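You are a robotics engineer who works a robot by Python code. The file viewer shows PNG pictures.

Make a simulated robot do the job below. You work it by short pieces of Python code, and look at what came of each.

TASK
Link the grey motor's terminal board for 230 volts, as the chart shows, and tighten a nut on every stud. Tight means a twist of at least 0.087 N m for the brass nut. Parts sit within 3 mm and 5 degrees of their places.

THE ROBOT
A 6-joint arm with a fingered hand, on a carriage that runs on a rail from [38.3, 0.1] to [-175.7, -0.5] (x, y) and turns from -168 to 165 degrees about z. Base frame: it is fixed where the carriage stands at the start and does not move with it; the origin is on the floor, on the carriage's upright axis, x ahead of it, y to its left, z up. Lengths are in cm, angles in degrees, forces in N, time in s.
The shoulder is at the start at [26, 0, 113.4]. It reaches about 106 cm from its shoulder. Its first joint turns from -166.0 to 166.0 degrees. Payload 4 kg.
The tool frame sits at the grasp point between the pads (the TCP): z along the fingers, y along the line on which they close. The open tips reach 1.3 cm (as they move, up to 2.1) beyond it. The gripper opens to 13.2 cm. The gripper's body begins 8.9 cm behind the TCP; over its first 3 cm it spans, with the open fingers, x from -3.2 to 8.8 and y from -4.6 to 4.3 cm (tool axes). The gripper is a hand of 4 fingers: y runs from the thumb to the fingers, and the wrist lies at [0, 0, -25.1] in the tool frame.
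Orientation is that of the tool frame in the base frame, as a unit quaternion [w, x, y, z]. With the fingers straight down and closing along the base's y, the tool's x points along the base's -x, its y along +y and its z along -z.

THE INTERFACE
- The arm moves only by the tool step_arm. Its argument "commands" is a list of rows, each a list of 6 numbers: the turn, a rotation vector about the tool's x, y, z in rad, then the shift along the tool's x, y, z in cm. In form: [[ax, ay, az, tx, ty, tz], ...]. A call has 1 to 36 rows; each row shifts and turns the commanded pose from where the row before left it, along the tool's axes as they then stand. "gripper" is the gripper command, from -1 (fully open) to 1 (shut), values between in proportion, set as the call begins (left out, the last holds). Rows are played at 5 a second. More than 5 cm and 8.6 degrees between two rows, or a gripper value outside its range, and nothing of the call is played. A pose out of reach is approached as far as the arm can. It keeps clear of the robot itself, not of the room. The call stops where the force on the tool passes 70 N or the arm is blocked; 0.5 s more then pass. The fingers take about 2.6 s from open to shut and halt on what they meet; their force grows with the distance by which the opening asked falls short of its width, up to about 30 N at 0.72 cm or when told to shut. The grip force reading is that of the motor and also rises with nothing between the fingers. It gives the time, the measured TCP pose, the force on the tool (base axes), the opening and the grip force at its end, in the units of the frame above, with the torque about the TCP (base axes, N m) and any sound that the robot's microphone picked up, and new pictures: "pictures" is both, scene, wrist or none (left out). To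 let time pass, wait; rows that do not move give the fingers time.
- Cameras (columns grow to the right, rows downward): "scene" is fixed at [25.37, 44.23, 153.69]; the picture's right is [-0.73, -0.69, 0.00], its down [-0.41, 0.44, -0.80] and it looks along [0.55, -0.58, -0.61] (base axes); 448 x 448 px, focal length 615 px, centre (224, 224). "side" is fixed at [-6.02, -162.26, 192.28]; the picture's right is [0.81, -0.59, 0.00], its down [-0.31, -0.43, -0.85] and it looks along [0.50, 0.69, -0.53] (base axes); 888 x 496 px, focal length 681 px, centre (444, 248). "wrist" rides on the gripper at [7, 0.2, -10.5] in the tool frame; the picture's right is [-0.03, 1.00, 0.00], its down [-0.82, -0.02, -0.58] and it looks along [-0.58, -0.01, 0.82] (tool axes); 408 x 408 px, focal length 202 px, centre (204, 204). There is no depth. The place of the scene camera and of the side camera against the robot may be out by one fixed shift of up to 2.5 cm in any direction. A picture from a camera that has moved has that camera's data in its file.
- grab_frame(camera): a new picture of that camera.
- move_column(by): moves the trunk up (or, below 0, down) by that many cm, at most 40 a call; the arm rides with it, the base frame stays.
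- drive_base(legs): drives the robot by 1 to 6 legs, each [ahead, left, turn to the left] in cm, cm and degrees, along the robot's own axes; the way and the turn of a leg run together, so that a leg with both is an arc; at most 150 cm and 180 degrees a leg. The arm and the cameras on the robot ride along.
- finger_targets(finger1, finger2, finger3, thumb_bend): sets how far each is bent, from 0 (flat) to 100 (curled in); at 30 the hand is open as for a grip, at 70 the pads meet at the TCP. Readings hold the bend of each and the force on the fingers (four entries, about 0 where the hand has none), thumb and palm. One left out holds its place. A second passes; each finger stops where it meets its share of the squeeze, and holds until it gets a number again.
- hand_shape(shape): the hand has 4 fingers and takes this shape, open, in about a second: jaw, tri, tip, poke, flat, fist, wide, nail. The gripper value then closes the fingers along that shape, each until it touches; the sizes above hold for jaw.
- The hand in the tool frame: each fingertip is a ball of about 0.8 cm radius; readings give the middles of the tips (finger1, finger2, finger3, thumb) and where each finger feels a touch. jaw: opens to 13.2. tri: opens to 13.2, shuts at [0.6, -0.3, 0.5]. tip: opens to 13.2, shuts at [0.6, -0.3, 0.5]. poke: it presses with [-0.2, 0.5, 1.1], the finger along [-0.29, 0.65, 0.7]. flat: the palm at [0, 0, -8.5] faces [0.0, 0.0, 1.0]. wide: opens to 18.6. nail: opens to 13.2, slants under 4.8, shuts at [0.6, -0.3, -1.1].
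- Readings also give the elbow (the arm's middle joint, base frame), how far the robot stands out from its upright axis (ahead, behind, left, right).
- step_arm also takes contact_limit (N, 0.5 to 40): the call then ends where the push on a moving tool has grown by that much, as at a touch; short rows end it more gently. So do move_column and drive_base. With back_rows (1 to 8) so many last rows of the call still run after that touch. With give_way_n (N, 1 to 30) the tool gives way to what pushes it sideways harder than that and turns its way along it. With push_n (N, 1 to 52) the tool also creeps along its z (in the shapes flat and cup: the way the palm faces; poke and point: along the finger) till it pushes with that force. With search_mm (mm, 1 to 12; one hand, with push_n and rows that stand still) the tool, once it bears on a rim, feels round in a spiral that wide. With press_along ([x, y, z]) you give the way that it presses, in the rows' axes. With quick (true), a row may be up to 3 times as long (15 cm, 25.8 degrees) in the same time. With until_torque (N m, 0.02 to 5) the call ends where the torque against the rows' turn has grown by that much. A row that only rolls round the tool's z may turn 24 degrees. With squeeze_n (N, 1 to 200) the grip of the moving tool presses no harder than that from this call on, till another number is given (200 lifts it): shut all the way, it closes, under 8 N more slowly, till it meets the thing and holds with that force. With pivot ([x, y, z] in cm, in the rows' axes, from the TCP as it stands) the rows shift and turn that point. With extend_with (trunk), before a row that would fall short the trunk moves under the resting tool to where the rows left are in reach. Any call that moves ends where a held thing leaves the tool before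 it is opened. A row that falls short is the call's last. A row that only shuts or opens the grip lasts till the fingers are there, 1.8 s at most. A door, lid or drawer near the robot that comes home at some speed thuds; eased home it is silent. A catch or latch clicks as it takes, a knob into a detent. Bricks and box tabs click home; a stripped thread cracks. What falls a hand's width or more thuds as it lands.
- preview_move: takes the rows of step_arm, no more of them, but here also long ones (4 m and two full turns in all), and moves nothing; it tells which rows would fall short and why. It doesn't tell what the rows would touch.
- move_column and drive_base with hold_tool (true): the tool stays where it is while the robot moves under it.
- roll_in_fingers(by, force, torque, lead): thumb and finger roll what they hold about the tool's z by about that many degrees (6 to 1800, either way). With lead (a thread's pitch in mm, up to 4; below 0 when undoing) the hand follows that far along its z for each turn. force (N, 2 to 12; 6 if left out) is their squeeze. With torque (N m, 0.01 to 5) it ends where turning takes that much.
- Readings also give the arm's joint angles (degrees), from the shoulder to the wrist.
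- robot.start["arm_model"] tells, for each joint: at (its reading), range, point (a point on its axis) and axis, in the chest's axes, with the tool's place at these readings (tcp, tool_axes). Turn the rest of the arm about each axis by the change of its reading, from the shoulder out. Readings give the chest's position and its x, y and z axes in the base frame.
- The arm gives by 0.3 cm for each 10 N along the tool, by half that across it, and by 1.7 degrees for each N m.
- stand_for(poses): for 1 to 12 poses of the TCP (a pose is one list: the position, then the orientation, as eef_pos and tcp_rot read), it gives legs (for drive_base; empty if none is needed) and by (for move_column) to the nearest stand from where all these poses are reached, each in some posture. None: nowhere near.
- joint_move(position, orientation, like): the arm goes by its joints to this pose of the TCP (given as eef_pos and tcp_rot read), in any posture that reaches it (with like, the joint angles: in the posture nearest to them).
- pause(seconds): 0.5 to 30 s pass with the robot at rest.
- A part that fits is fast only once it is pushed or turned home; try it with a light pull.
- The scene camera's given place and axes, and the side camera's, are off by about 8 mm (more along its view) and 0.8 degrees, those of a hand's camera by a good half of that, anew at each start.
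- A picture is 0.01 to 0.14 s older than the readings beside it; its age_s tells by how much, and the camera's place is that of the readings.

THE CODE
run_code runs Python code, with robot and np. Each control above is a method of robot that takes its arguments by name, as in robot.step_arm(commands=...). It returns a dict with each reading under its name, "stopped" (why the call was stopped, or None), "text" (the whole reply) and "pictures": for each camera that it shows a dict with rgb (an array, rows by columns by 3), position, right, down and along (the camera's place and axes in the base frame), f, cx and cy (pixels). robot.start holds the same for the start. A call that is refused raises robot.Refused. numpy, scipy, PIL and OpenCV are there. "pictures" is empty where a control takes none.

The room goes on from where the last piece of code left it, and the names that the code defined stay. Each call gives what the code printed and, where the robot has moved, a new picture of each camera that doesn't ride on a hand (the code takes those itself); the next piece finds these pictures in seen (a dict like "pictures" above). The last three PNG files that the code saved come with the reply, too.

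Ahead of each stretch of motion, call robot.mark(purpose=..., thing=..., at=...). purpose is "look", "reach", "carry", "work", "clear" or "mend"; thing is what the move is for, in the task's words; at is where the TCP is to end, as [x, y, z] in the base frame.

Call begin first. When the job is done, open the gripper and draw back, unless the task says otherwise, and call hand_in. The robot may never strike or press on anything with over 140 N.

Request:
begin()

```text
The code runs in /workdir/runs/start0.
clock: 0.0
eef_pos: [57.6, 23.77, 116.78]
tcp_rot: [0.0, 0.001, 1.0, 0.0]
wrist_force: [0.2, -0.4, -1.0]
wrist_torque: [0.0, 0.02, 0.0]
grip_width: 13.2
finger_force: 0.0
shape: jaw
bend: [30.0, 30.0, 30.0, 30.0]
finger forces: [0.1, 0.0, 0.0, 0.0, 0.0, 0.0]
fingertips: [[1.8, 7.49, 0.52], [-1.76, 7.42, 0.64], [-1.75, -7.41, 0.49], [1.74, -7.37, 0.56]]
joint angles: [-36.9, 0.5, 0.0, 117.2, 0.0, 62.3, -53.1]
elbow: [29.51, 2.3, 155.7]
trunk travel left (down, up): [-45.0, 17.8]
robot x, y, heading: [-0.18, 0.3, 0.2]
stands out: [63.7, 198.8, 32.1, 23.8]
chest position: [26.06, -0.04, 113.42]
chest axes: [[1.0, 0.0, 0.0], [0.0, 1.0, 0.0], [0.0, 0.0, 1.0]]
at 0 s; pictures: scene, side
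```

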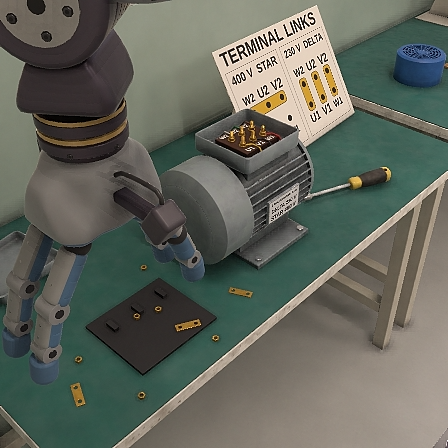

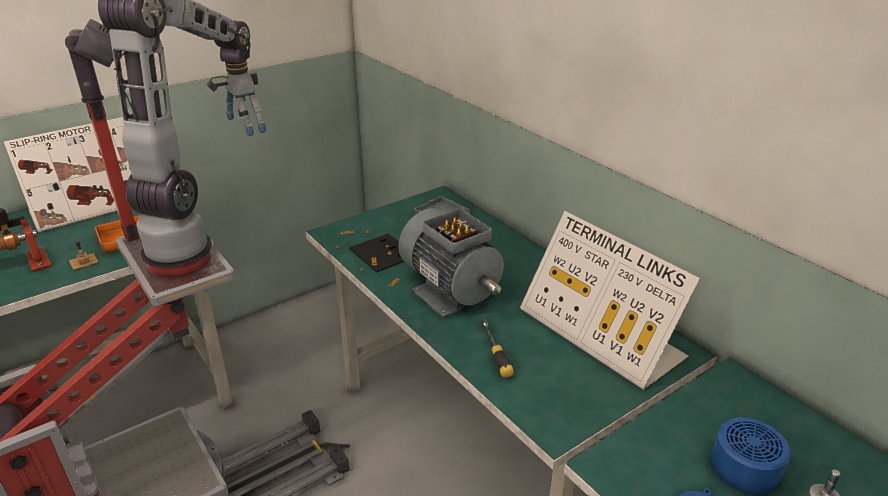

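```python
from PIL import Image
import cv2, json
print({k:(v if k!='pictures' else list(v.keys())) for k,v in robot.start.items()})
def save(p,name,box=None,s=3):
    im=Image.fromarray(np.asarray(p['rgb']).astype('uint8'))
    if box: im=im.crop(box)
    im=im.resize((int(im.width*s),int(im.height*s)),Image.LANCZOS); im.save(name)
sc=robot.grab_frame(camera='scene'); print(sc.keys())
sc=sc['pictures']['scene']
sd=robot.grab_frame(camera='side')['pictures']['side']
wr=robot.grab_frame(camera='wrist')['pictures']['wrist']
for p in (sc,sd,wr): print({k:v for k,v in p.items() if k!='rgb'})
save(sc,'a.png',s=3); save(sd,'b.png',(300,170,720,400),s=3.5); save(wr,'c.png',s=2.5)
```

```text
{'stopped': None, 'text': 'clock: 0.0\neef_pos: [57.6, 23.77, 116.78]\ntcp_rot: [0.0, 0.001, 1.0, 0.0]\nwrist_force: [0.2, -0.4, -1.0]\nwrist_torque: [0.0, 0.02, 0.0]\ngrip_width: 13.2\nfinger_force: 0.0\nshape: jaw\nbend: [30.0, 30.0, 30.0, 30.0]\nfinger forces: [0.1, 0.0, 0.0, 0.0, 0.0, 0.0]\nfingertips: [[1.8, 7.49, 0.52], [-1.76, 7.42, 0.64], [-1.75, -7.41, 0.49], [1.74, -7.37, 0.56]]\njoint angles: [-36.9, 0.5, 0.0, 117.2, 0.0, 62.3, -53.1]\nelbow: [29.51, 2.3, 155.7]\ntrunk travel left (down, up): [-45.0, 17.8]\nrobot x, y, heading: [-0.18, 0.3, 0.2]\nstands out: [63.7, 198.8, 32.1, 23.8]\nchest position: [26.06, -0.04, 113.42]\nchest axes: [[1.0, 0.0, 0.0], [0.0, 1.0, 0.0], [0.0, 0.0, 1.0]]', 'clock': 0.0, 'eef_pos': [57.6, 23.77, 116.78], 'tcp_rot': [0.0, 0.001, 1.0, 0.0], 'wrist_force': [0.2, -0.4, -1.0], 'wrist_torque': [0.0, 0.02, 0.0], 'grip_width': 13.2, 'finger_force': 0.0, 'shape': 'jaw', 'bend': [30.0, 30.0, 30.0, 30.0], 'finger forces': [0.1, 0.0, 0.0, 0.0, 0.0, 0.0], 'fingertips': [[1.8, 7.49, 0.52], [-1.76, 7.42, 0.64], [-1.75, -7.41, 0.49], [1.74, -7.37, 0.56]], 'joint angles':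 [-36.9, 0.5, 0.0, 117.2, 0.0, 62.3, -53.1], 'elbow': [29.51, 2.3, 155.7], 'trunk travel left (down, up)': [-45.0, 17.8], 'robot x, y, heading': [-0.18, 0.3, 0.2], 'stands out': [63.7, 198.8, 32.1, 23.8], 'chest position': [26.06, -0.04, 113.42], 'chest axes': [[1.0, 0.0, 0.0], [0.0, 1.0, 0.0], [0.0, 0.0, 1.0]], 'pictures': ['scene', 'wrist', 'side'], 'arm_model': {'at': [-36.95, 0.54, 0.0, 117.16, -0.01, 62.3, -53.05], 'range': [[-164.0, 164.0], [-84.0, 118.0], [0.0, 0.0], [2.0, 147.0], [-164.0, 164.0], [-115.0, 115.0], [-172.0, 172.0]], 'point': [[0.0, 0.0, -16.25], [0.0, 0.0, 0.0], [0.1, 0.07, 12.72], [3.52, 2.65, 42.36], [13.52, 10.17, 40.32], [31.61, 23.78, 28.43], [31.61, 23.78, 21.43]], 'axis': [[0.0, 0.0, -1.0], [-0.6011, 0.7992, 0.0], [0.0, 0.0, 0.0], [-0.6011, 0.7992, 0.0], [0.7076, 0.5323, -0.4647], [-0.6011, 0.7991, -0.0001], [0.0001, 0.0, -1.0]], 'slides': [False, False, False, False, False, False, False], 'tcp': [31.61, 23.78, 3.3], 'tool_axes': [[-1.0, -0.0001, -0.0001], [-0.0001, 1.0, 0.0], [0.0001, 0.0, -1.0]]}}
dict_keys(['stopped', 'text', 'taken', 'pictures'])
{'position': array([ 25.37,  44.23, 153.69]), 'right': array([-0.7286, -0.685 ,  0.    ]), 'down': array([-0.4149,  0.4413, -0.7956]), 'along': array([ 0.545 , -0.5797, -0.6058]), 'f': 615.4, 'cx': 224.0, 'cy': 224.0, 'age_s': 0.068}
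{'position': array([  -6.02, -162.26,  192.28]), 'right': array([ 0.8094, -0.5872,  0.    ]), 'down': array([-0.3129, -0.4312, -0.8462]), 'along': array([ 0.497 ,  0.685 , -0.5328]), 'f': 681.4, 'cx': 444.0, 'cy': 248.0, 'age_s': 0.041}
{'position': array([ 50.6 ,  24.02, 127.1 ]), 'right': array([ 2.460e-02,  9.997e-01, -8.000e-04]), 'down': array([ 0.8163, -0.0196,  0.5773]), 'along': array([ 0.5771, -0.0148, -0.8166]), 'f': 202.2, 'cx': 204.0, 'cy': 204.0, 'age_s': 0.052}
at 0 s; pictures: a.png, b.png, c.png
```

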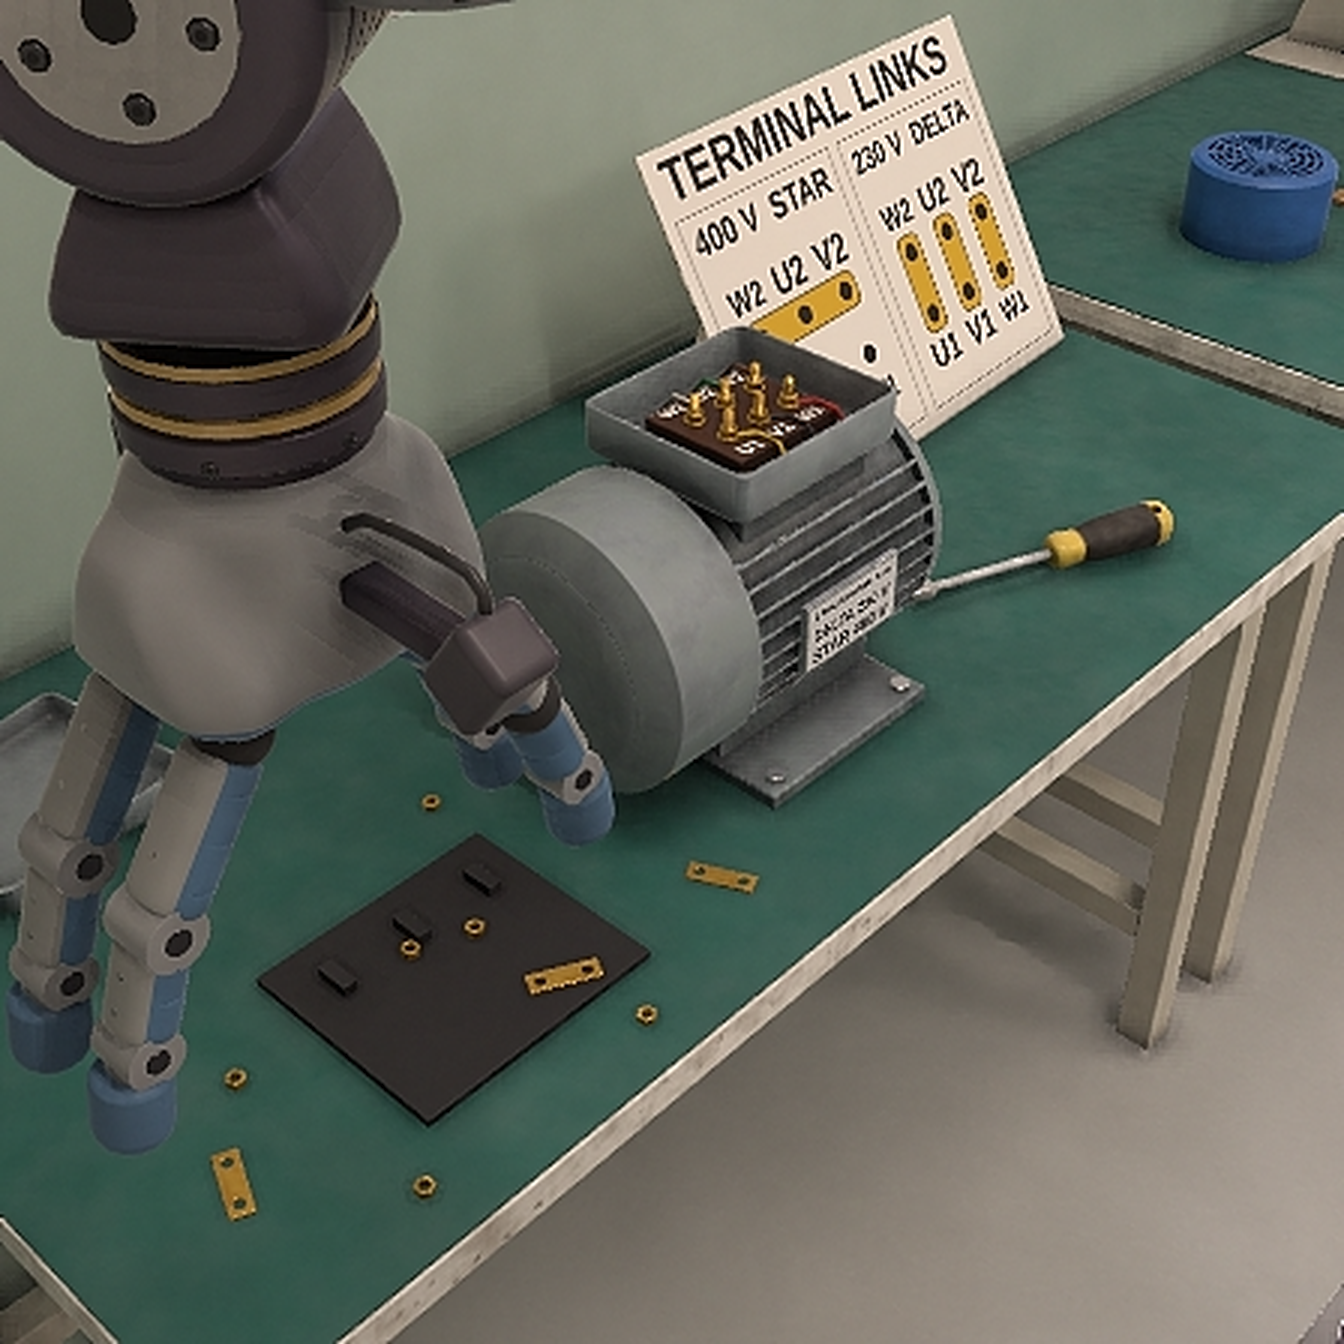

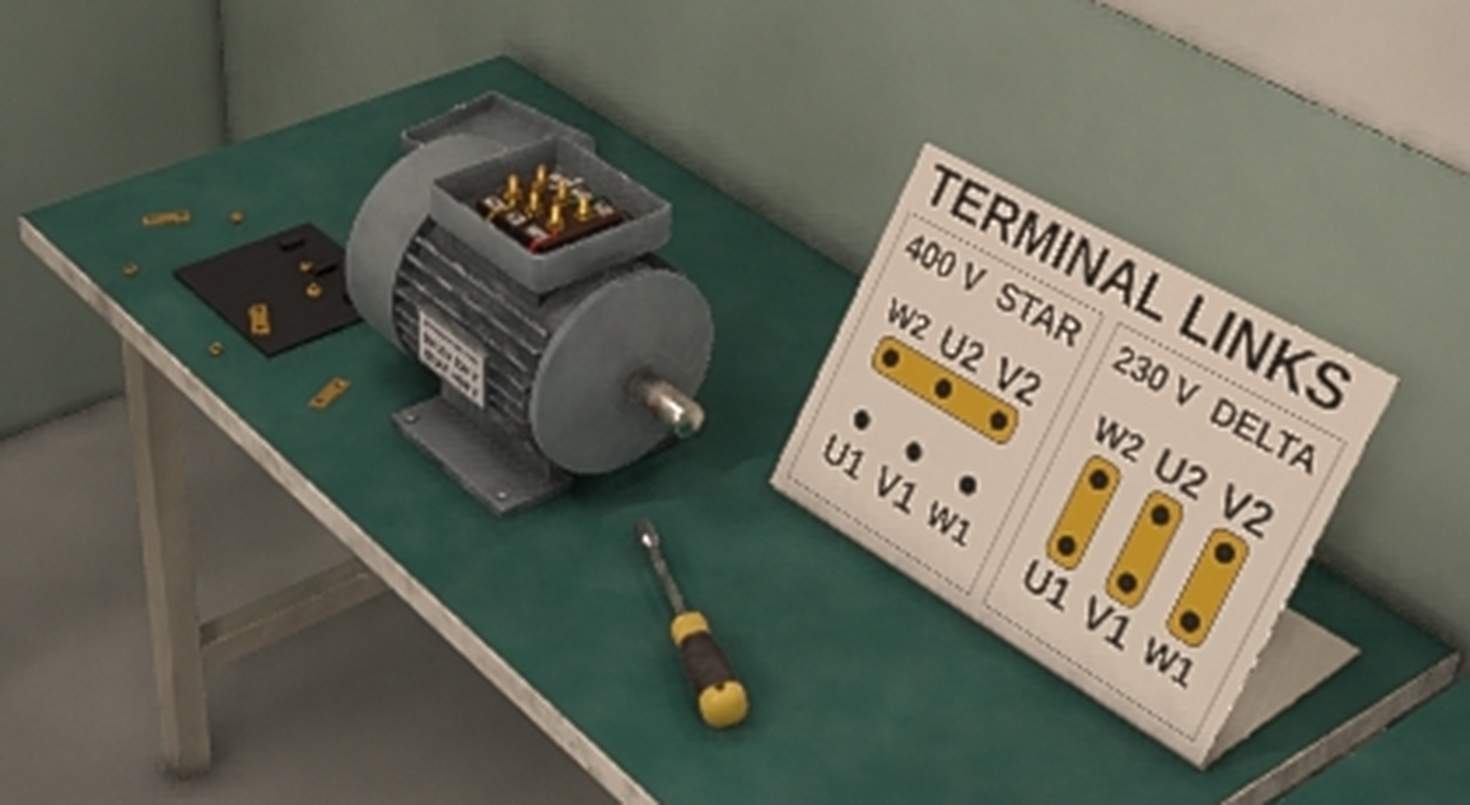

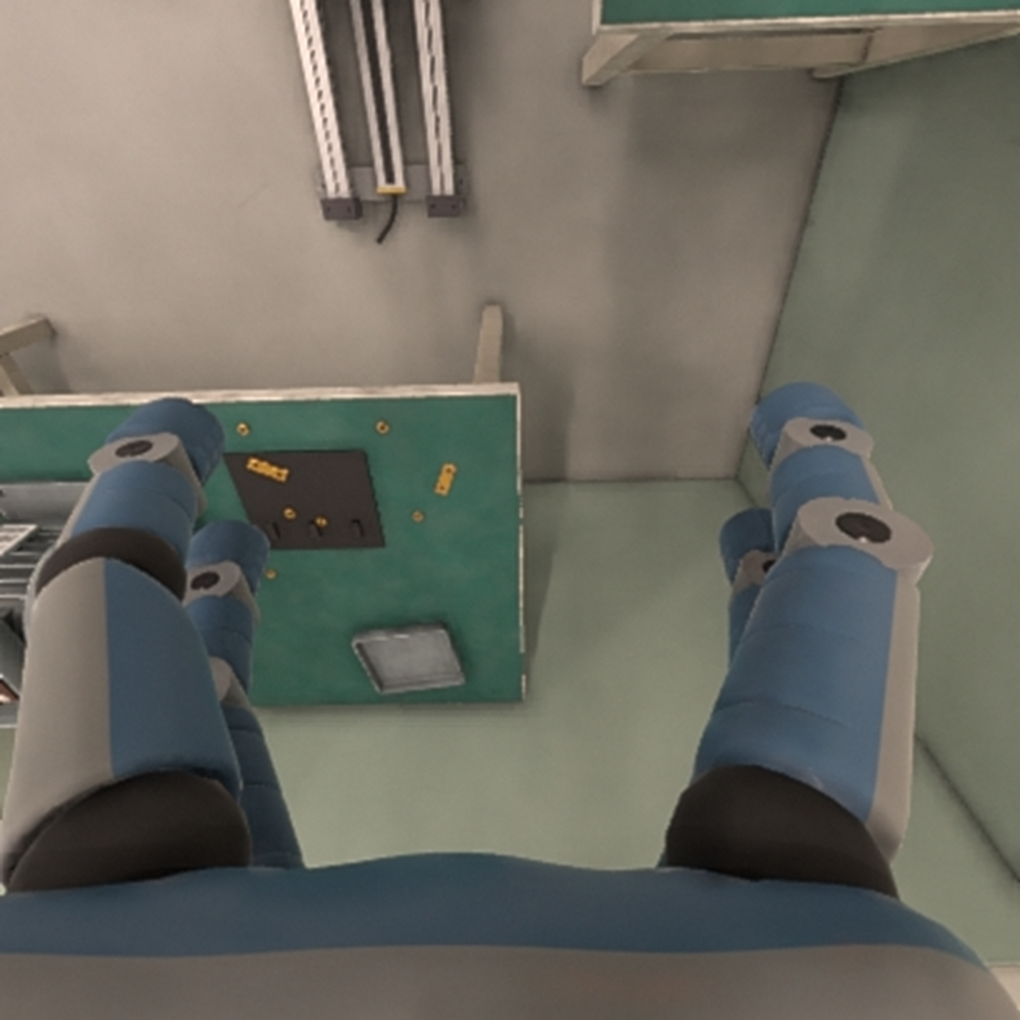

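```python
def avg(cam,n=8):
    ps=[robot.grab_frame(camera=cam)['pictures'][cam] for _ in range(n)]
    p=dict(ps[-1]); p['rgb']=np.mean([q['rgb'].astype(float) for q in ps],0); return p
sc0=avg('scene'); sd0=avg('side'); wr0=avg('wrist')
def savez(p,name,box,s,grid=10,pts=None):
    im=np.clip(np.asarray(p['rgb']),0,255).astype('uint8')[box[1]:box[3],box[0]:box[2]]
    im=cv2.resize(im,None,fx=s,fy=s,interpolation=cv2.INTER_CUBIC).copy()
    if grid:
        for x in range(-(-box[0]//grid)*grid,box[2],grid):
            X=int((x-box[0])*s); cv2.line(im,(X,0),(X,8),(255,255,255),1); cv2.putText(im,str(x),(X+2,20),0,0.4,(255,255,255),1)
        for y in range(-(-box[1]//grid)*grid,box[3],grid):
            Y=int((y-box[1])*s); cv2.line(im,(0,Y),(8,Y),(255,255,255),1); cv2.putText(im,str(y),(10,Y+4),0,0.4,(255,255,255),1)
    if pts is not None:
        for q in pts:
            cv2.drawMarker(im,(int(round((q[0]-box[0])*s)),int(round((q[1]-box[1])*s))),(255,0,255),cv2.MARKER_CROSS,10,1)
    Image.fromarray(im).save(name)
savez(sc0,'a.png',(190,100,310,190),10); savez(sd0,'b.png',(415,200,500,260),14); savez(sc0,'c.png',(60,255,270,420),6)
```

```text
at 0 s; pictures: a.png, b.png, c.png
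```

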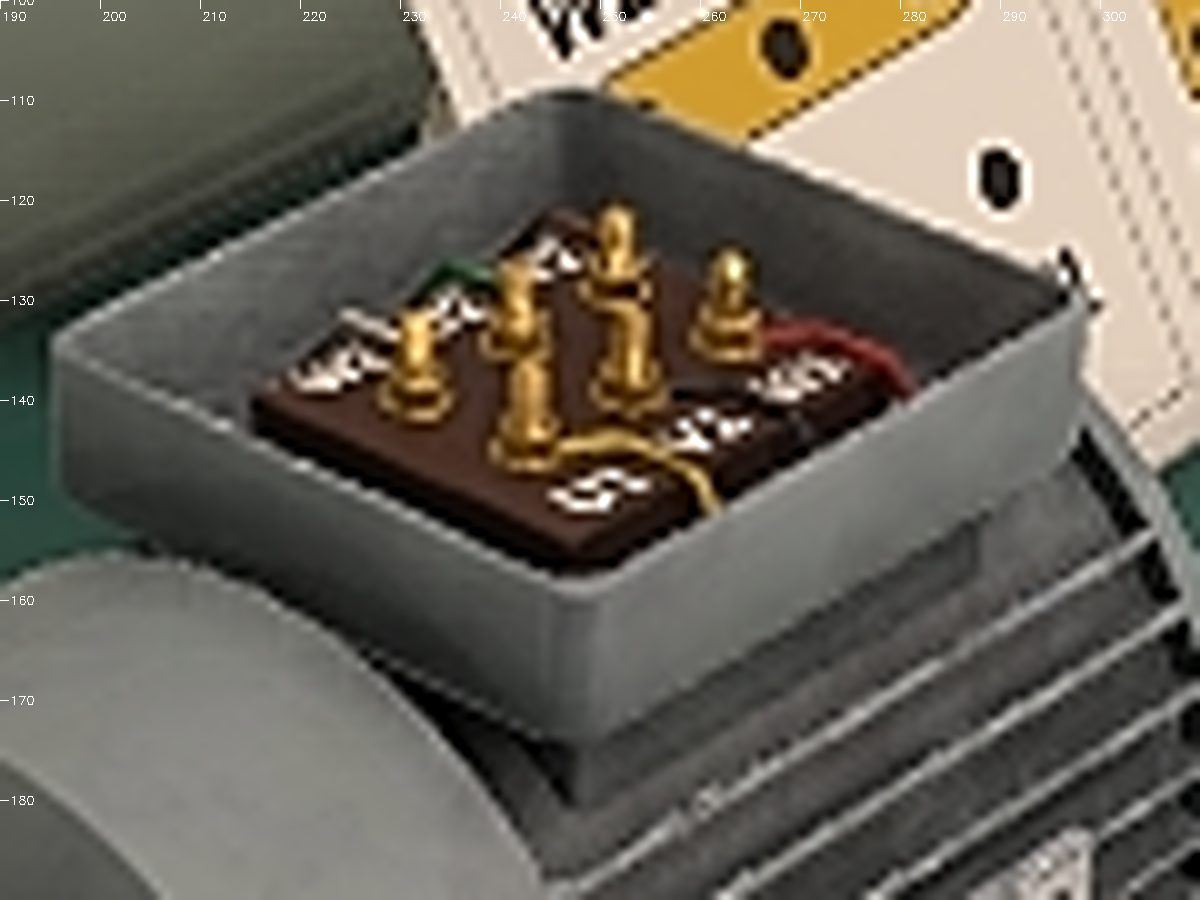

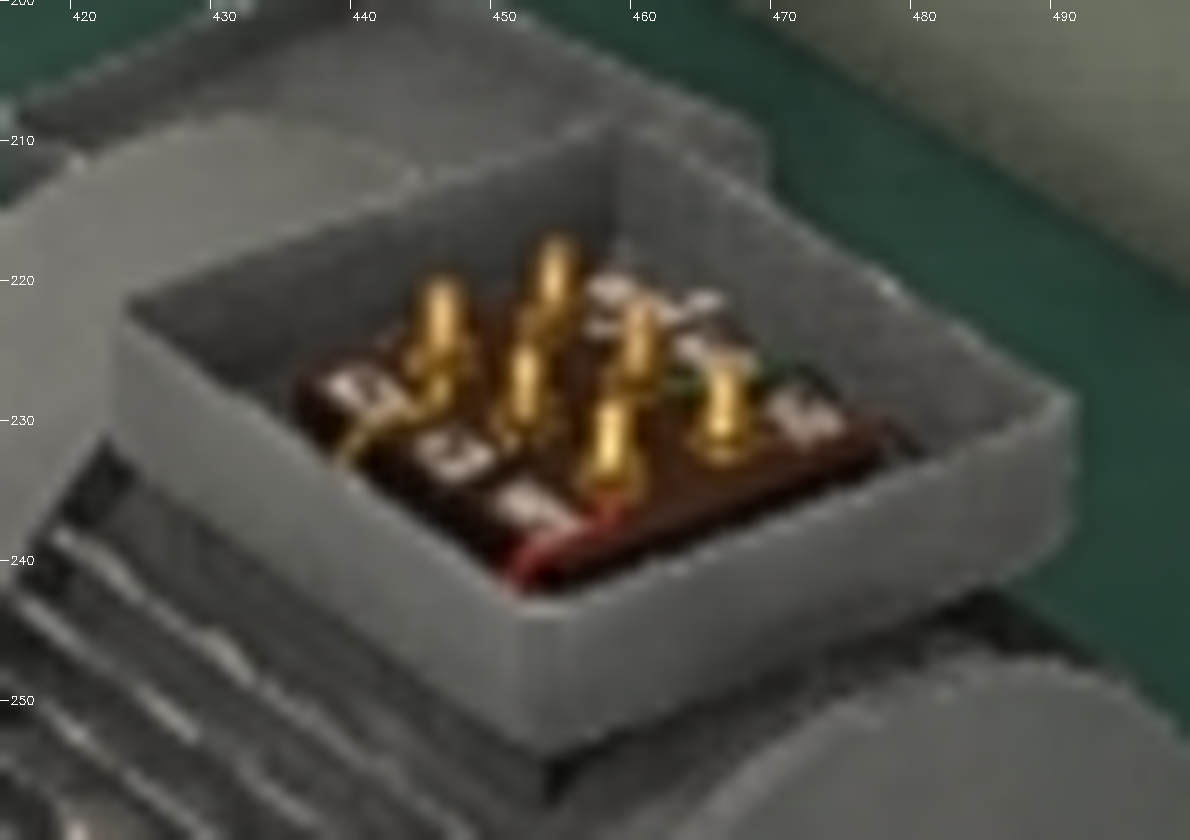

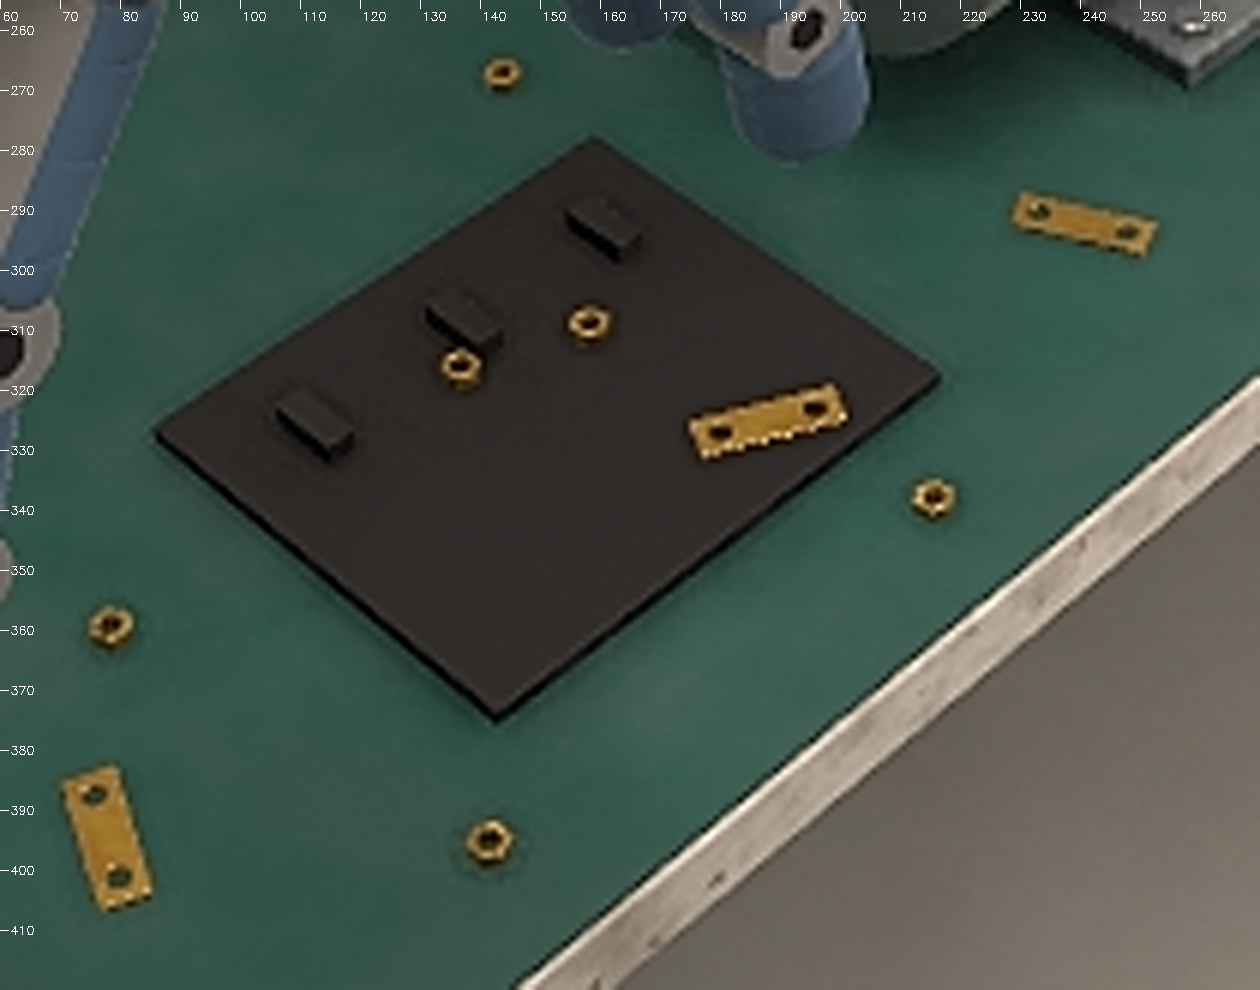

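```python
from scipy.spatial.transform import Rotation as Rot
from scipy.optimize import least_squares
np.set_printoptions(precision=3,suppress=True,linewidth=150)
def ray(p,uv):
    d=np.array(p['along'])+np.array(p['right'])*(uv[0]-p['cx'])/p['f']+np.array(p['down'])*(uv[1]-p['cy'])/p['f']
    return np.array(p['position'],float),d/np.linalg.norm(d)
def proj(p,X):
    d=np.asarray(X,float)-np.array(p['position']); z=d@np.array(p['along'])
    return np.stack([p['cx']+p['f']*(d@np.array(p['right']))/z,p['cy']+p['f']*(d@np.array(p['down']))/z],-1)
def tri(obs):
    A=np.zeros((3,3));b=np.zeros(3)
    for p,uv in obs:
        o,d=ray(p,uv);M=np.eye(3)-np.outer(d,d);A+=M;b+=M@o
    X=np.linalg.solve(A,b); return X,[np.round(proj(p,X)-uv,1) for p,uv in obs]
def onz(p,uv,z):
    o,d=ray(p,uv); return o+d*(z-o[2])/d[2]
S=dict(N1=(143.7,267.3),N2=(158.2,309.2),N3=(136.8,316.3),N4=(215.5,338),N5=(78.5,359.5),N6=(141.7,395.3),L1=(240.7,292),L2=(188.1,325.1),L3=(77.9,394.4),
 W2=(231.8,131.8),U2=(241.5,126.5),V2=(251.6,121.2),U1=(243,136.5),V1=(253,131),W1=(263.3,126),
 B1=(195.3,134.5),B2=(248,158.5),B3=(298.5,129.5),B4=(247.5,108.8))
W={k:np.array(v)/2.5 for k,v in dict(N1=(271,574),N2=(290,513),N3=(321,522),N4=(243,429),N5=(418,517),N6=(382,427),L2=(267,470),L3=(446,478)).items()}
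D={k:np.array(v)/3.5+[300,170] for k,v in dict(N5=(237,217),N6=(130,269),N4=(215,349),L3=(166,217),L2=(260,319),L1=(329,393),N3=(307,266),N2=(314,290)).items()}
D.update(U1=(446.5,220.5),V1=(452.4,224.7),W1=(458.6,229),W2=(454.7,217.5),U2=(460.6,221.7),V2=(466.7,226),B1=(459.3,208.3),B2=(423.5,221.7),B3=(453,243.5),B4=(491.8,228.5))
for k in S:
    s=k
    if k in D: s+=' sc+sd '+str(tri([(sc0,S[k]),(sd0,D[k])]))
    if k in W: s+=' sc+wr '+str(tri([(sc0,S[k]),(wr0,W[k])]))
    if k in W and k in D: s+=' sd+wr '+str(tri([(sd0,D[k]),(wr0,W[k])])[0])
    print(s.replace('array',''))
savez(sd0,'a.png',(440,300,540,390),10); savez(wr0,'b.png',(80,150,220,290),8); savez(sc0,'c.png',(290,150,400,210),10)
```

```text
N1 sc+wr (([93.697, -7.347, 79.444]), [([1. , 0.4]), ([0.4, 0.5])])
N2 sc+sd (([87.156, -4.406, 75.531]), [([-0.1, -0.2]), ([-0.1,  0.1])]) sc+wr (([86.182, -3.838, 76.588]), [([ 0.8, -0.1]), ([0.4, 0.2])]) sd+wr [86.982 -4.553 75.585]
N3 sc+sd (([88.669, -0.68 , 75.577]), [([-0.4, -0.6]), ([-0.2,  0.3])]) sc+wr (([89.657, -1.657, 73.941]), [([1. , 0.2]), ([0.4, 0.4])]) sd+wr [88.445 -0.947 75.733]
N4 sc+sd (([75.375, -6.803, 75.038]), [([-0.2, -0.3]), ([-0.1,  0.1])]) sc+wr (([75.807, -7.333, 74.247]), [([ 0.2, -0.1]), ([0.2, 0. ])]) sd+wr [75.393 -6.859 75.11 ]
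N5 sc+sd (([88.616, 11.859, 74.864]), [([-0.2, -0.3]), ([-0.1,  0.1])]) sc+wr (([90.704, 10.615, 71.883]), [([1. , 0.6]), ([0.2, 0.5])]) sd+wr [88.269 11.342 75.173]
N6 sc+sd (([75.68 ,  9.423, 74.928]), [([-0.4, -0.7]), ([-0.2,  0.2])]) sc+wr (([76.832,  8.336, 72.676]), [([1.2, 0. ]), ([0.5, 0.4])]) sd+wr [75.503  8.954 75.289]
L1 sc+sd (([ 79.925, -18.223,  74.906]), [([-0.3, -0.4]), ([-0.2,  0.2])])
L2 sc+sd (([80.732, -5.496, 75.376]), [([-0.4, -0.5]), ([-0.2,  0.3])]) sc+wr (([81.065, -5.951, 74.686]), [([ 0.3, -0.1]), ([0.2, 0. ])]) sd+wr [80.693 -5.593 75.471]
L3 sc+sd (([83.142, 16.022, 74.732]), [([-0.4, -0.6]), ([-0.2,  0.2])]) sc+wr (([84.273, 15.183, 72.585]), [([1.7, 0.7]), ([0.5, 0.8])]) sd+wr [82.729 15.435 75.067]
W2 sc+sd (([ 93.43 , -30.271,  98.3  ]), [([0., 0.]), ([ 0., -0.])])
U2 sc+sd (([ 93.447, -33.011,  98.271]), [([0.1, 0.3]), ([ 0.1, -0.2])])
V2 sc+sd (([ 93.401, -35.851,  98.282]), [([0.2, 0.4]), ([ 0.2, -0.2])])
U1 sc+sd (([ 90.626, -30.279,  98.335]), [([0.1, 0.3]), ([ 0.1, -0.2])])
V1 sc+sd (([ 90.613, -33.06 ,  98.335]), [([0.2, 0.4]), ([ 0.2, -0.3])])
W1 sc+sd (([ 90.562, -35.914,  98.312]), [([0.1, 0.2]), ([ 0.1, -0.1])])
B1 sc+sd (([ 98.47 , -25.761,  97.611]), [([0.1, 0.2]), ([ 0.1, -0.1])])
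B2 sc+sd (([ 85.732, -26.099,  97.602]), [([-0.,  0.]), ([0., 0.])])
B3 sc+sd (([ 85.502, -40.219,  97.724]), [([0.2, 0.4]), ([ 0.2, -0.2])])
B4 sc+sd (([ 98.495, -40.315,  97.669]), [([-0.3, -0.5]), ([-0.2,  0.3])])
at 0 s; pictures: a.png, b.png, c.png
```

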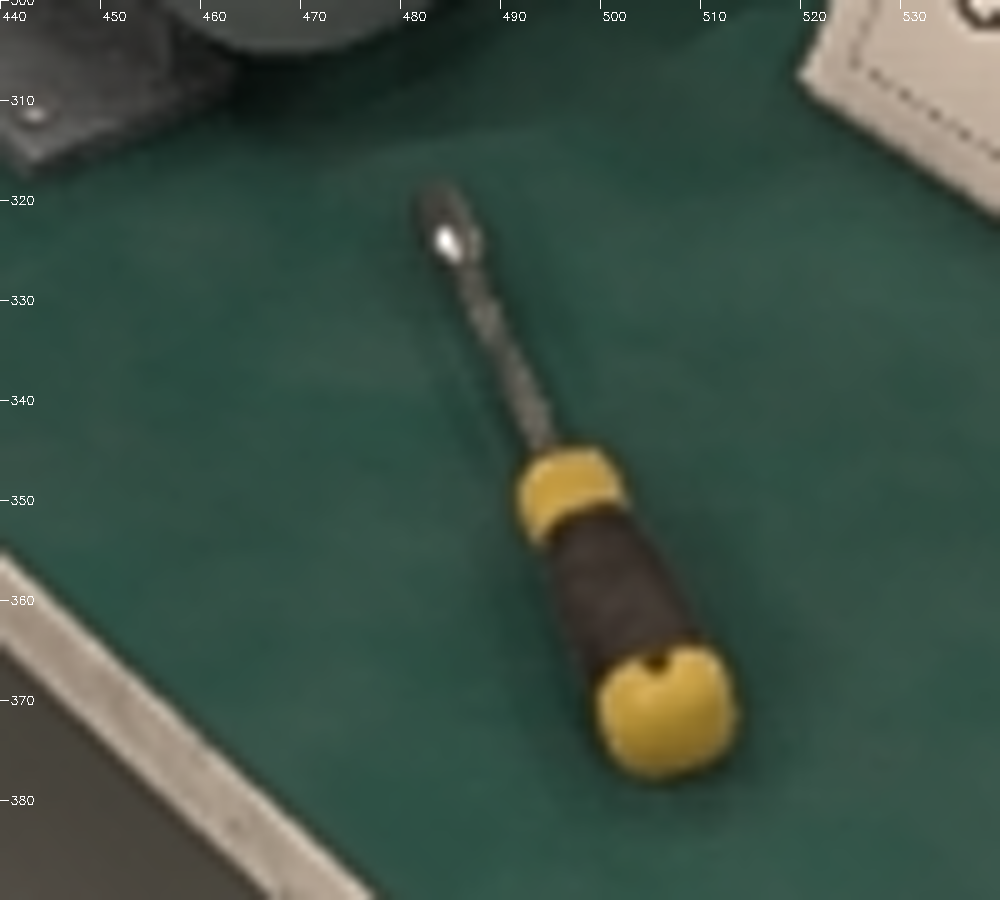

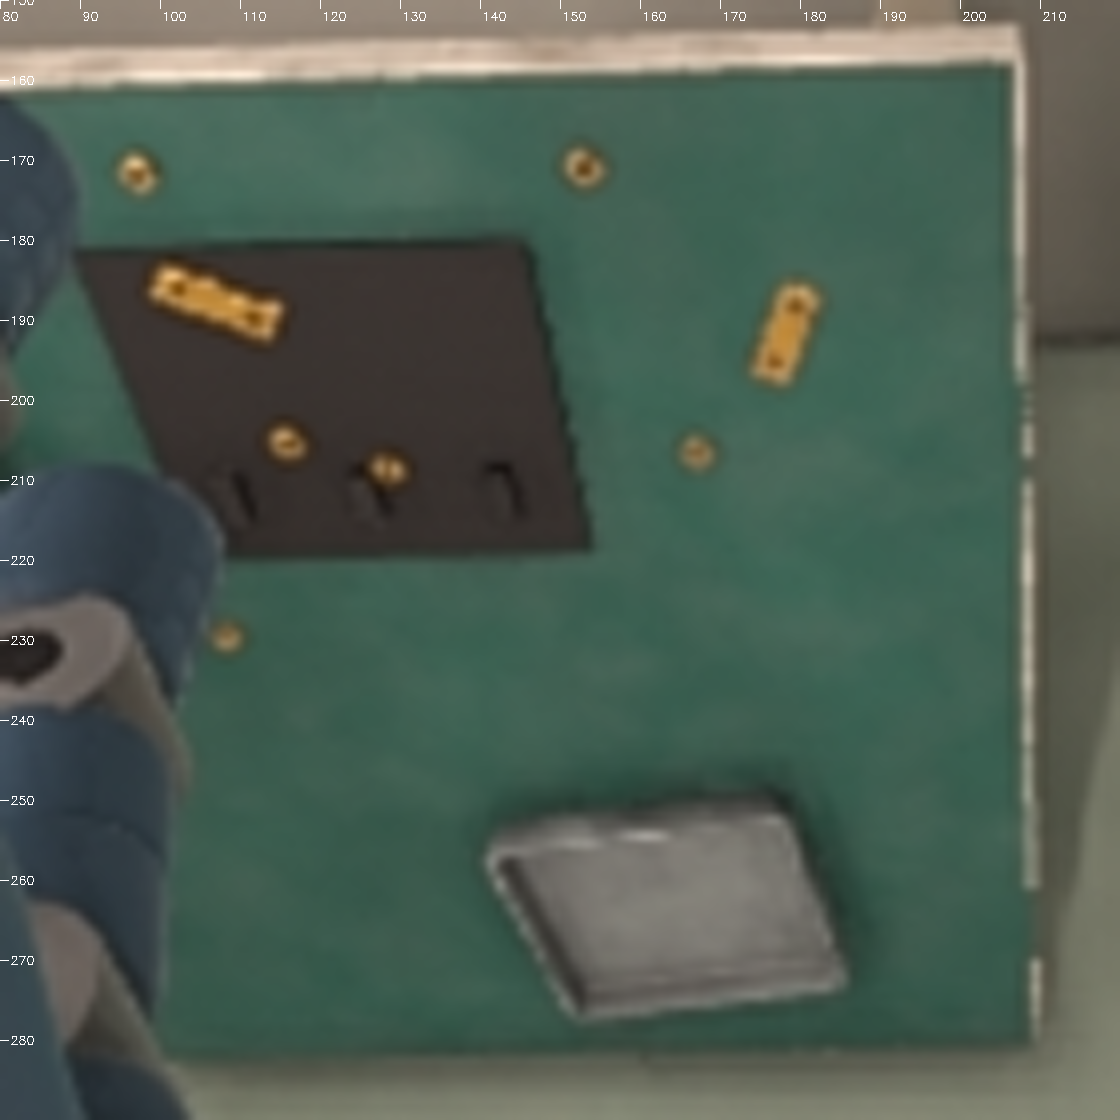

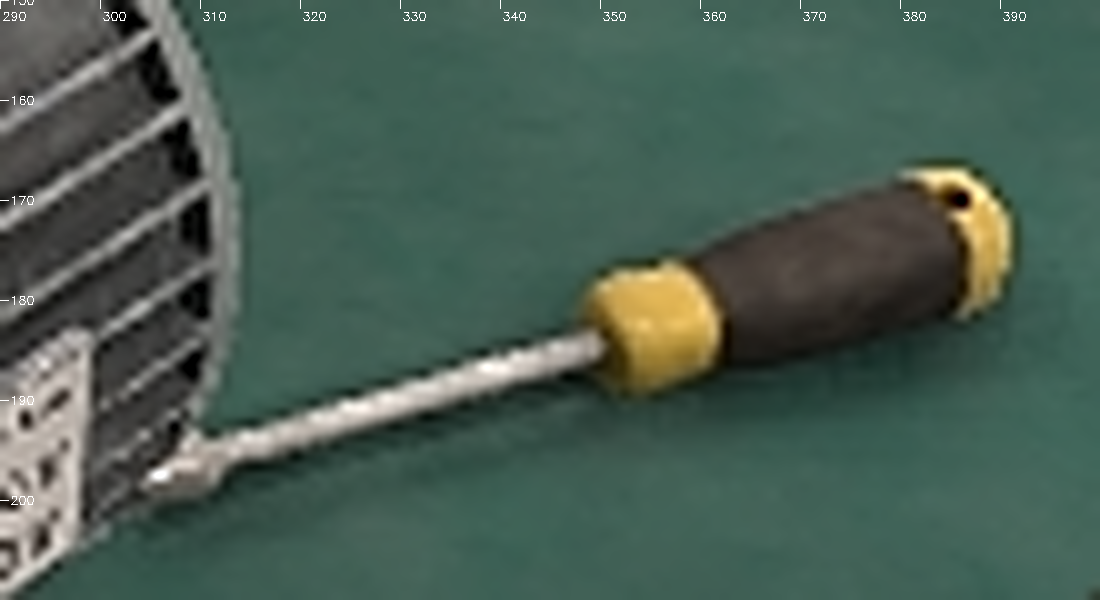

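```python
def Rof(r): 
    q=r['tcp_rot']; return Rot.from_quat([q[1],q[2],q[3],q[0]])
def Rdown(yaw):  # yaw=0: tool x=-X, tool y=+Y
    return Rot.from_euler('z',yaw,degrees=True)*Rot.from_matrix(np.diag([-1.,1,-1]))
def quat(R):
    q=R.as_quat(); return [q[3],q[0],q[1],q[2]]
def show(r,keys=('clock','stopped','eef_pos','tcp_rot','wrist_force','wrist_torque','grip_width','finger_force','bend','finger forces','fingertips','joint angles')):
    print(r['text'])
for k,(a,b) in dict(L1=((233.3,290.2),(248,293.7)),L2=((180.2,327),(196,323.2)),L3=((75.8,387.5),(80,401.2))).items():
    z=75.4 if k=='L2' else 74.9
    A=onz(sc0,a,z);B=onz(sc0,b,z); print(k,(A+B)/2,np.linalg.norm(A-B),np.degrees(np.arctan2((A-B)[1],(A-B)[0])))
print('N1',onz(sc0,S['N1'],75.0))
poses=[[93.4,-35.9,97]+quat(Rdown(0)),[93.4,-35.9,106]+quat(Rdown(45)),[98,-11,75]+quat(Rdown(0)),[83,16,75]+quat(Rdown(0))]
print(robot.stand_for(poses=poses)['text'])
robot.mark(purpose='reach',thing='link',at=[83,15.6,75])
r=robot.hand_shape(shape='nail'); show(r)
w=robot.grab_frame(camera='wrist')['pictures']['wrist']; save(w,'a.png',s=2.5)
```

```text
L1 [ 79.837 -18.185  74.9  ] 2.849827599258689 24.158930852551407
L2 [80.574 -5.442 75.4  ] 2.831840146534758 61.576434412601444
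L3 [82.912 16.094 74.9  ] 2.8109358280760417 -22.91419429757224
N1 [ 98.008 -10.38   75.   ]
legs: [[15.1, 0.04, 0.0]]
by: 0.0
clock: 0.9
eef_pos: [57.6, 23.77, 116.78]
tcp_rot: [0.0, 0.001, 1.0, 0.0]
wrist_force: [-0.4, 0.0, -0.8]
wrist_torque: [0.02, -0.01, -0.01]
grip_width: 13.2
finger_force: 0.1
shape: nail
bend: [30.0, 30.0, 30.0, 30.0]
finger forces: [0.0, 0.0, 0.1, 0.0, 0.0, 0.0]
fingertips: [[1.8, 7.49, 0.52], [-1.76, 7.42, 0.64], [-1.75, -7.41, 0.49], [1.74, -7.37, 0.56]]
joint angles: [-37.0, 0.5, 0.0, 117.2, 0.0, 62.3, -53.1]
elbow: [29.51, 2.3, 155.7]
trunk travel left (down, up): [-45.0, 17.8]
robot x, y, heading: [-0.18, 0.3, 0.2]
stands out: [63.7, 198.8, 32.1, 23.7]
chest position: [26.06, -0.04, 113.42]
chest axes: [[1.0, 0.0, 0.0], [0.0, 1.0, 0.0], [0.0, 0.0, 1.0]]
at 1 s; pictures: scene, side, a.png
```

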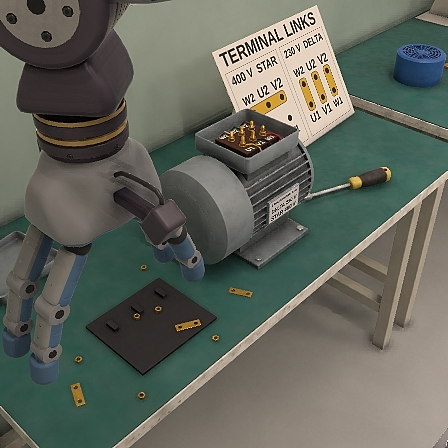

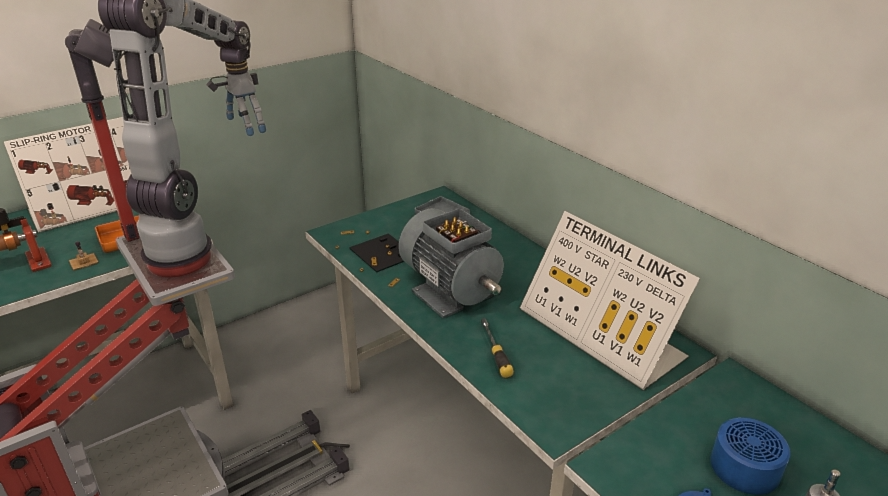

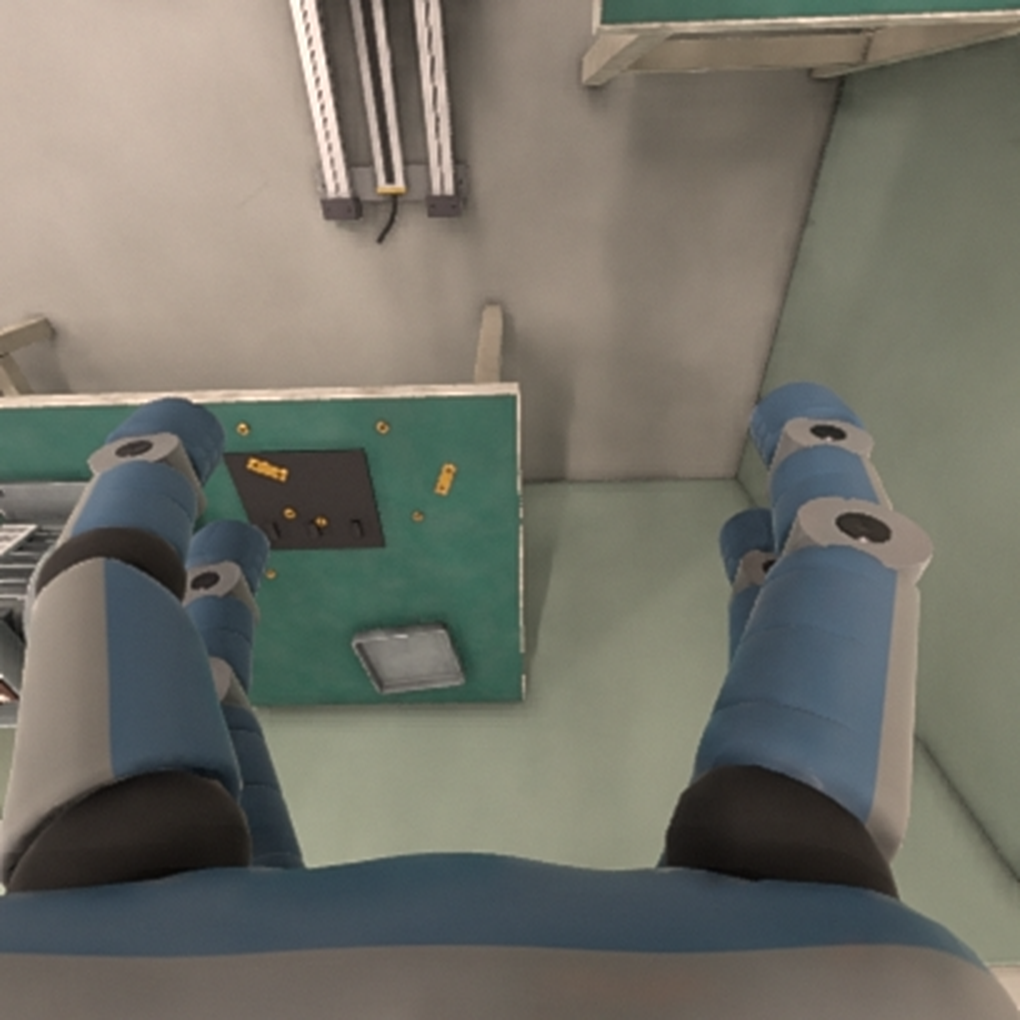

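```python
from scipy.spatial.transform import Slerp
LOG=[]
cur={'r':None,'P':None,'R':None}
def upd(r):
    cur['r']=r; cur['P']=np.array(r['eef_pos'],float); cur['R']=Rof(r); LOG.append(r); return r
def rows_from(poses,P0=None,R0=None):
    P=cur['P'].copy() if P0 is None else np.array(P0,float); R=cur['R'] if R0 is None else R0; rows=[]
    for (Pn,Rn) in poses:
        rows.append([float(v) for v in np.r_[(R.inv()*Rn).as_rotvec(),R.inv().apply(np.array(Pn)-P)]]); P=np.array(Pn,float);R=Rn
    return rows
def path(way,R1=None,step=3.5,astep=7.0,ease=True,smooth=True):
    # way: list of TCP points after the current one; corners rounded
    pts=np.array([cur['P']]+[np.array(w,float) for w in way])
    if smooth and len(pts)>2:
        out=[pts[0]]
        for i in range(1,len(pts)-1):
            a,b,c=pts[i-1],pts[i],pts[i+1]
            la,lc=np.linalg.norm(a-b),np.linalg.norm(c-b); d=min(la/2,lc/2,6)
            A=b+(a-b)*d/la;C=b+(c-b)*d/lc
            for t in np.linspace(0,1,12): out.append((1-t)**2*A+2*t*(1-t)*b+t*t*C)
        out.append(pts[-1]); pts=np.array(out)
    s=np.r_[0,np.cumsum(np.linalg.norm(np.diff(pts,axis=0),axis=1))]
    R0=cur['R']; R1=R0 if R1 is None else R1
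    ang=np.degrees((R0.inv()*R1).magnitude())
    k=1.3 if ease else 1
    n=int(max(1,np.ceil(k*s[-1]/step),np.ceil(k*ang/astep)))
    t=np.arange(1,n+1)/n
    if ease and n>3: t=0.45*t+0.55*(3*t*t-2*t**3)
    sl=Slerp([0,1],Rot.concatenate([R0,R1]))
    return [(np.array([np.interp(u*s[-1],s,pts[:,j]) for j in range(3)]),sl(min(u,1))) for u in t]
def brief(r):
    print({k:r.get(k) for k in ('clock','stopped','eef_pos','wrist_force','wrist_torque','grip_width','finger_force','finger forces','fingertips')}, 'rot', (Rof(r)*Rdown(0).inv()).as_euler('xyz',degrees=True).round(2))
    extra=[l for l in r['text'].split('\n') if l.split(':')[0] not in ('clock','eef_pos','tcp_rot','wrist_force','wrist_torque','grip_width','finger_force','shape','bend','finger forces','fingertips','joint angles','elbow','trunk travel left (down, up)','robot x, y, heading','stands out','chest position','chest axes')]
    if extra: print('   >>',extra)
def go(way,R1=None,step=3.5,astep=7.0,ease=True,**kw):
    rows=rows_from(path(way,R1,step,astep,ease))
    r=upd(robot.step_arm(commands=rows,**kw)); brief(r); return r
def gval(wd): return float(1-2*wd/13.2)
robot.mark(purpose='reach',thing='link',at=[83,15.6,75])
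r=upd(robot.drive_base(legs=[[15,0,0]])); print(r['text'])
r=go([[82.0,15.7,92]],Rdown(-21),gripper=gval(2.5))
print(r['text'])
wA=avg('wrist',4); save(wA,'a.png',s=2.5)
```

```text
clock: 2.4
eef_pos: [72.88, 23.89, 116.64]
tcp_rot: [0.0, 0.001, 1.0, 0.0]
wrist_force: [0.6, -1.0, 0.7]
wrist_torque: [0.01, -0.03, -0.02]
grip_width: 13.2
finger_force: 0.1
shape: nail
bend: [30.0, 30.0, 30.0, 30.0]
finger forces: [0.1, 0.0, 0.1, 0.0, 0.1, 0.0]
fingertips: [[1.8, 7.49, 0.52], [-1.76, 7.42, 0.64], [-1.75, -7.41, 0.49], [1.74, -7.37, 0.56]]
joint angles: [-36.9, 0.6, 0.0, 117.1, 0.0, 62.3, -53.1]
elbow: [45.08, 2.59, 155.81]
trunk travel left (down, up): [-45.0, 17.8]
robot x, y, heading: [15.08, 0.04, 0.1]
stands out: [63.7, 214.1, 32.1, 23.7]
chest position: [41.32, -0.12, 113.63]
chest axes: [[1.0, 0.0, 0.0], [0.0, 1.0, 0.0], [0.0, 0.0, 1.0]]
{'clock': 5.2, 'stopped': None, 'eef_pos': [82.21, 15.62, 92.0], 'wrist_force': [-0.5, -0.4, 1.0], 'wrist_torque': [-0.04, 0.0, 0.01], 'grip_width': 2.41, 'finger_force': 0.2, 'finger forces': [0.0, 0.0, 0.0, 0.1, 0.0, 0.1], 'fingertips': [[1.77, 2.01, -1.17], [-1.82, 1.94, -1.14], [-1.86, -2.0, -1.12], [1.79, -2.12, -1.07]]} rot [ -0.25   0.07 -20.85]
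   >> ["joints allow a turn about the tool's z of: [220.0, -120.0]"]
clock: 5.2
eef_pos: [82.21, 15.62, 92.0]
tcp_rot: [-0.001, 0.181, 0.984, -0.002]
wrist_force: [-0.5, -0.4, 1.0]
wrist_torque: [-0.04, 0.0, 0.01]
grip_width: 2.41
finger_force: 0.2
shape: nail
bend: [68.0, 68.0, 68.0, 52.0]
finger forces: [0.0, 0.0, 0.0, 0.1, 0.0, 0.1]
fingertips: [[1.77, 2.01, -1.17], [-1.82, 1.94, -1.14], [-1.86, -2.0, -1.12], [1.79, -2.12, -1.07]]
joint angles: [-21.1, 27.8, 0.0, 125.6, -0.3, 26.7, -47.9]
elbow: [63.33, 8.36, 149.16]
joints allow a turn about the tool's z of: [220.0, -120.0]
trunk travel left (down, up): [-45.0, 17.8]
robot x, y, heading: [15.37, -0.31, -0.1]
stands out: [72.9, 214.1, 24.6, 23.8]
chest position: [41.44, -0.04, 113.49]
chest axes: [[1.0, 0.0, 0.0], [0.0, 1.0, 0.0], [0.0, 0.0, 1.0]]
at 5 s; pictures: scene, side, a.png
```

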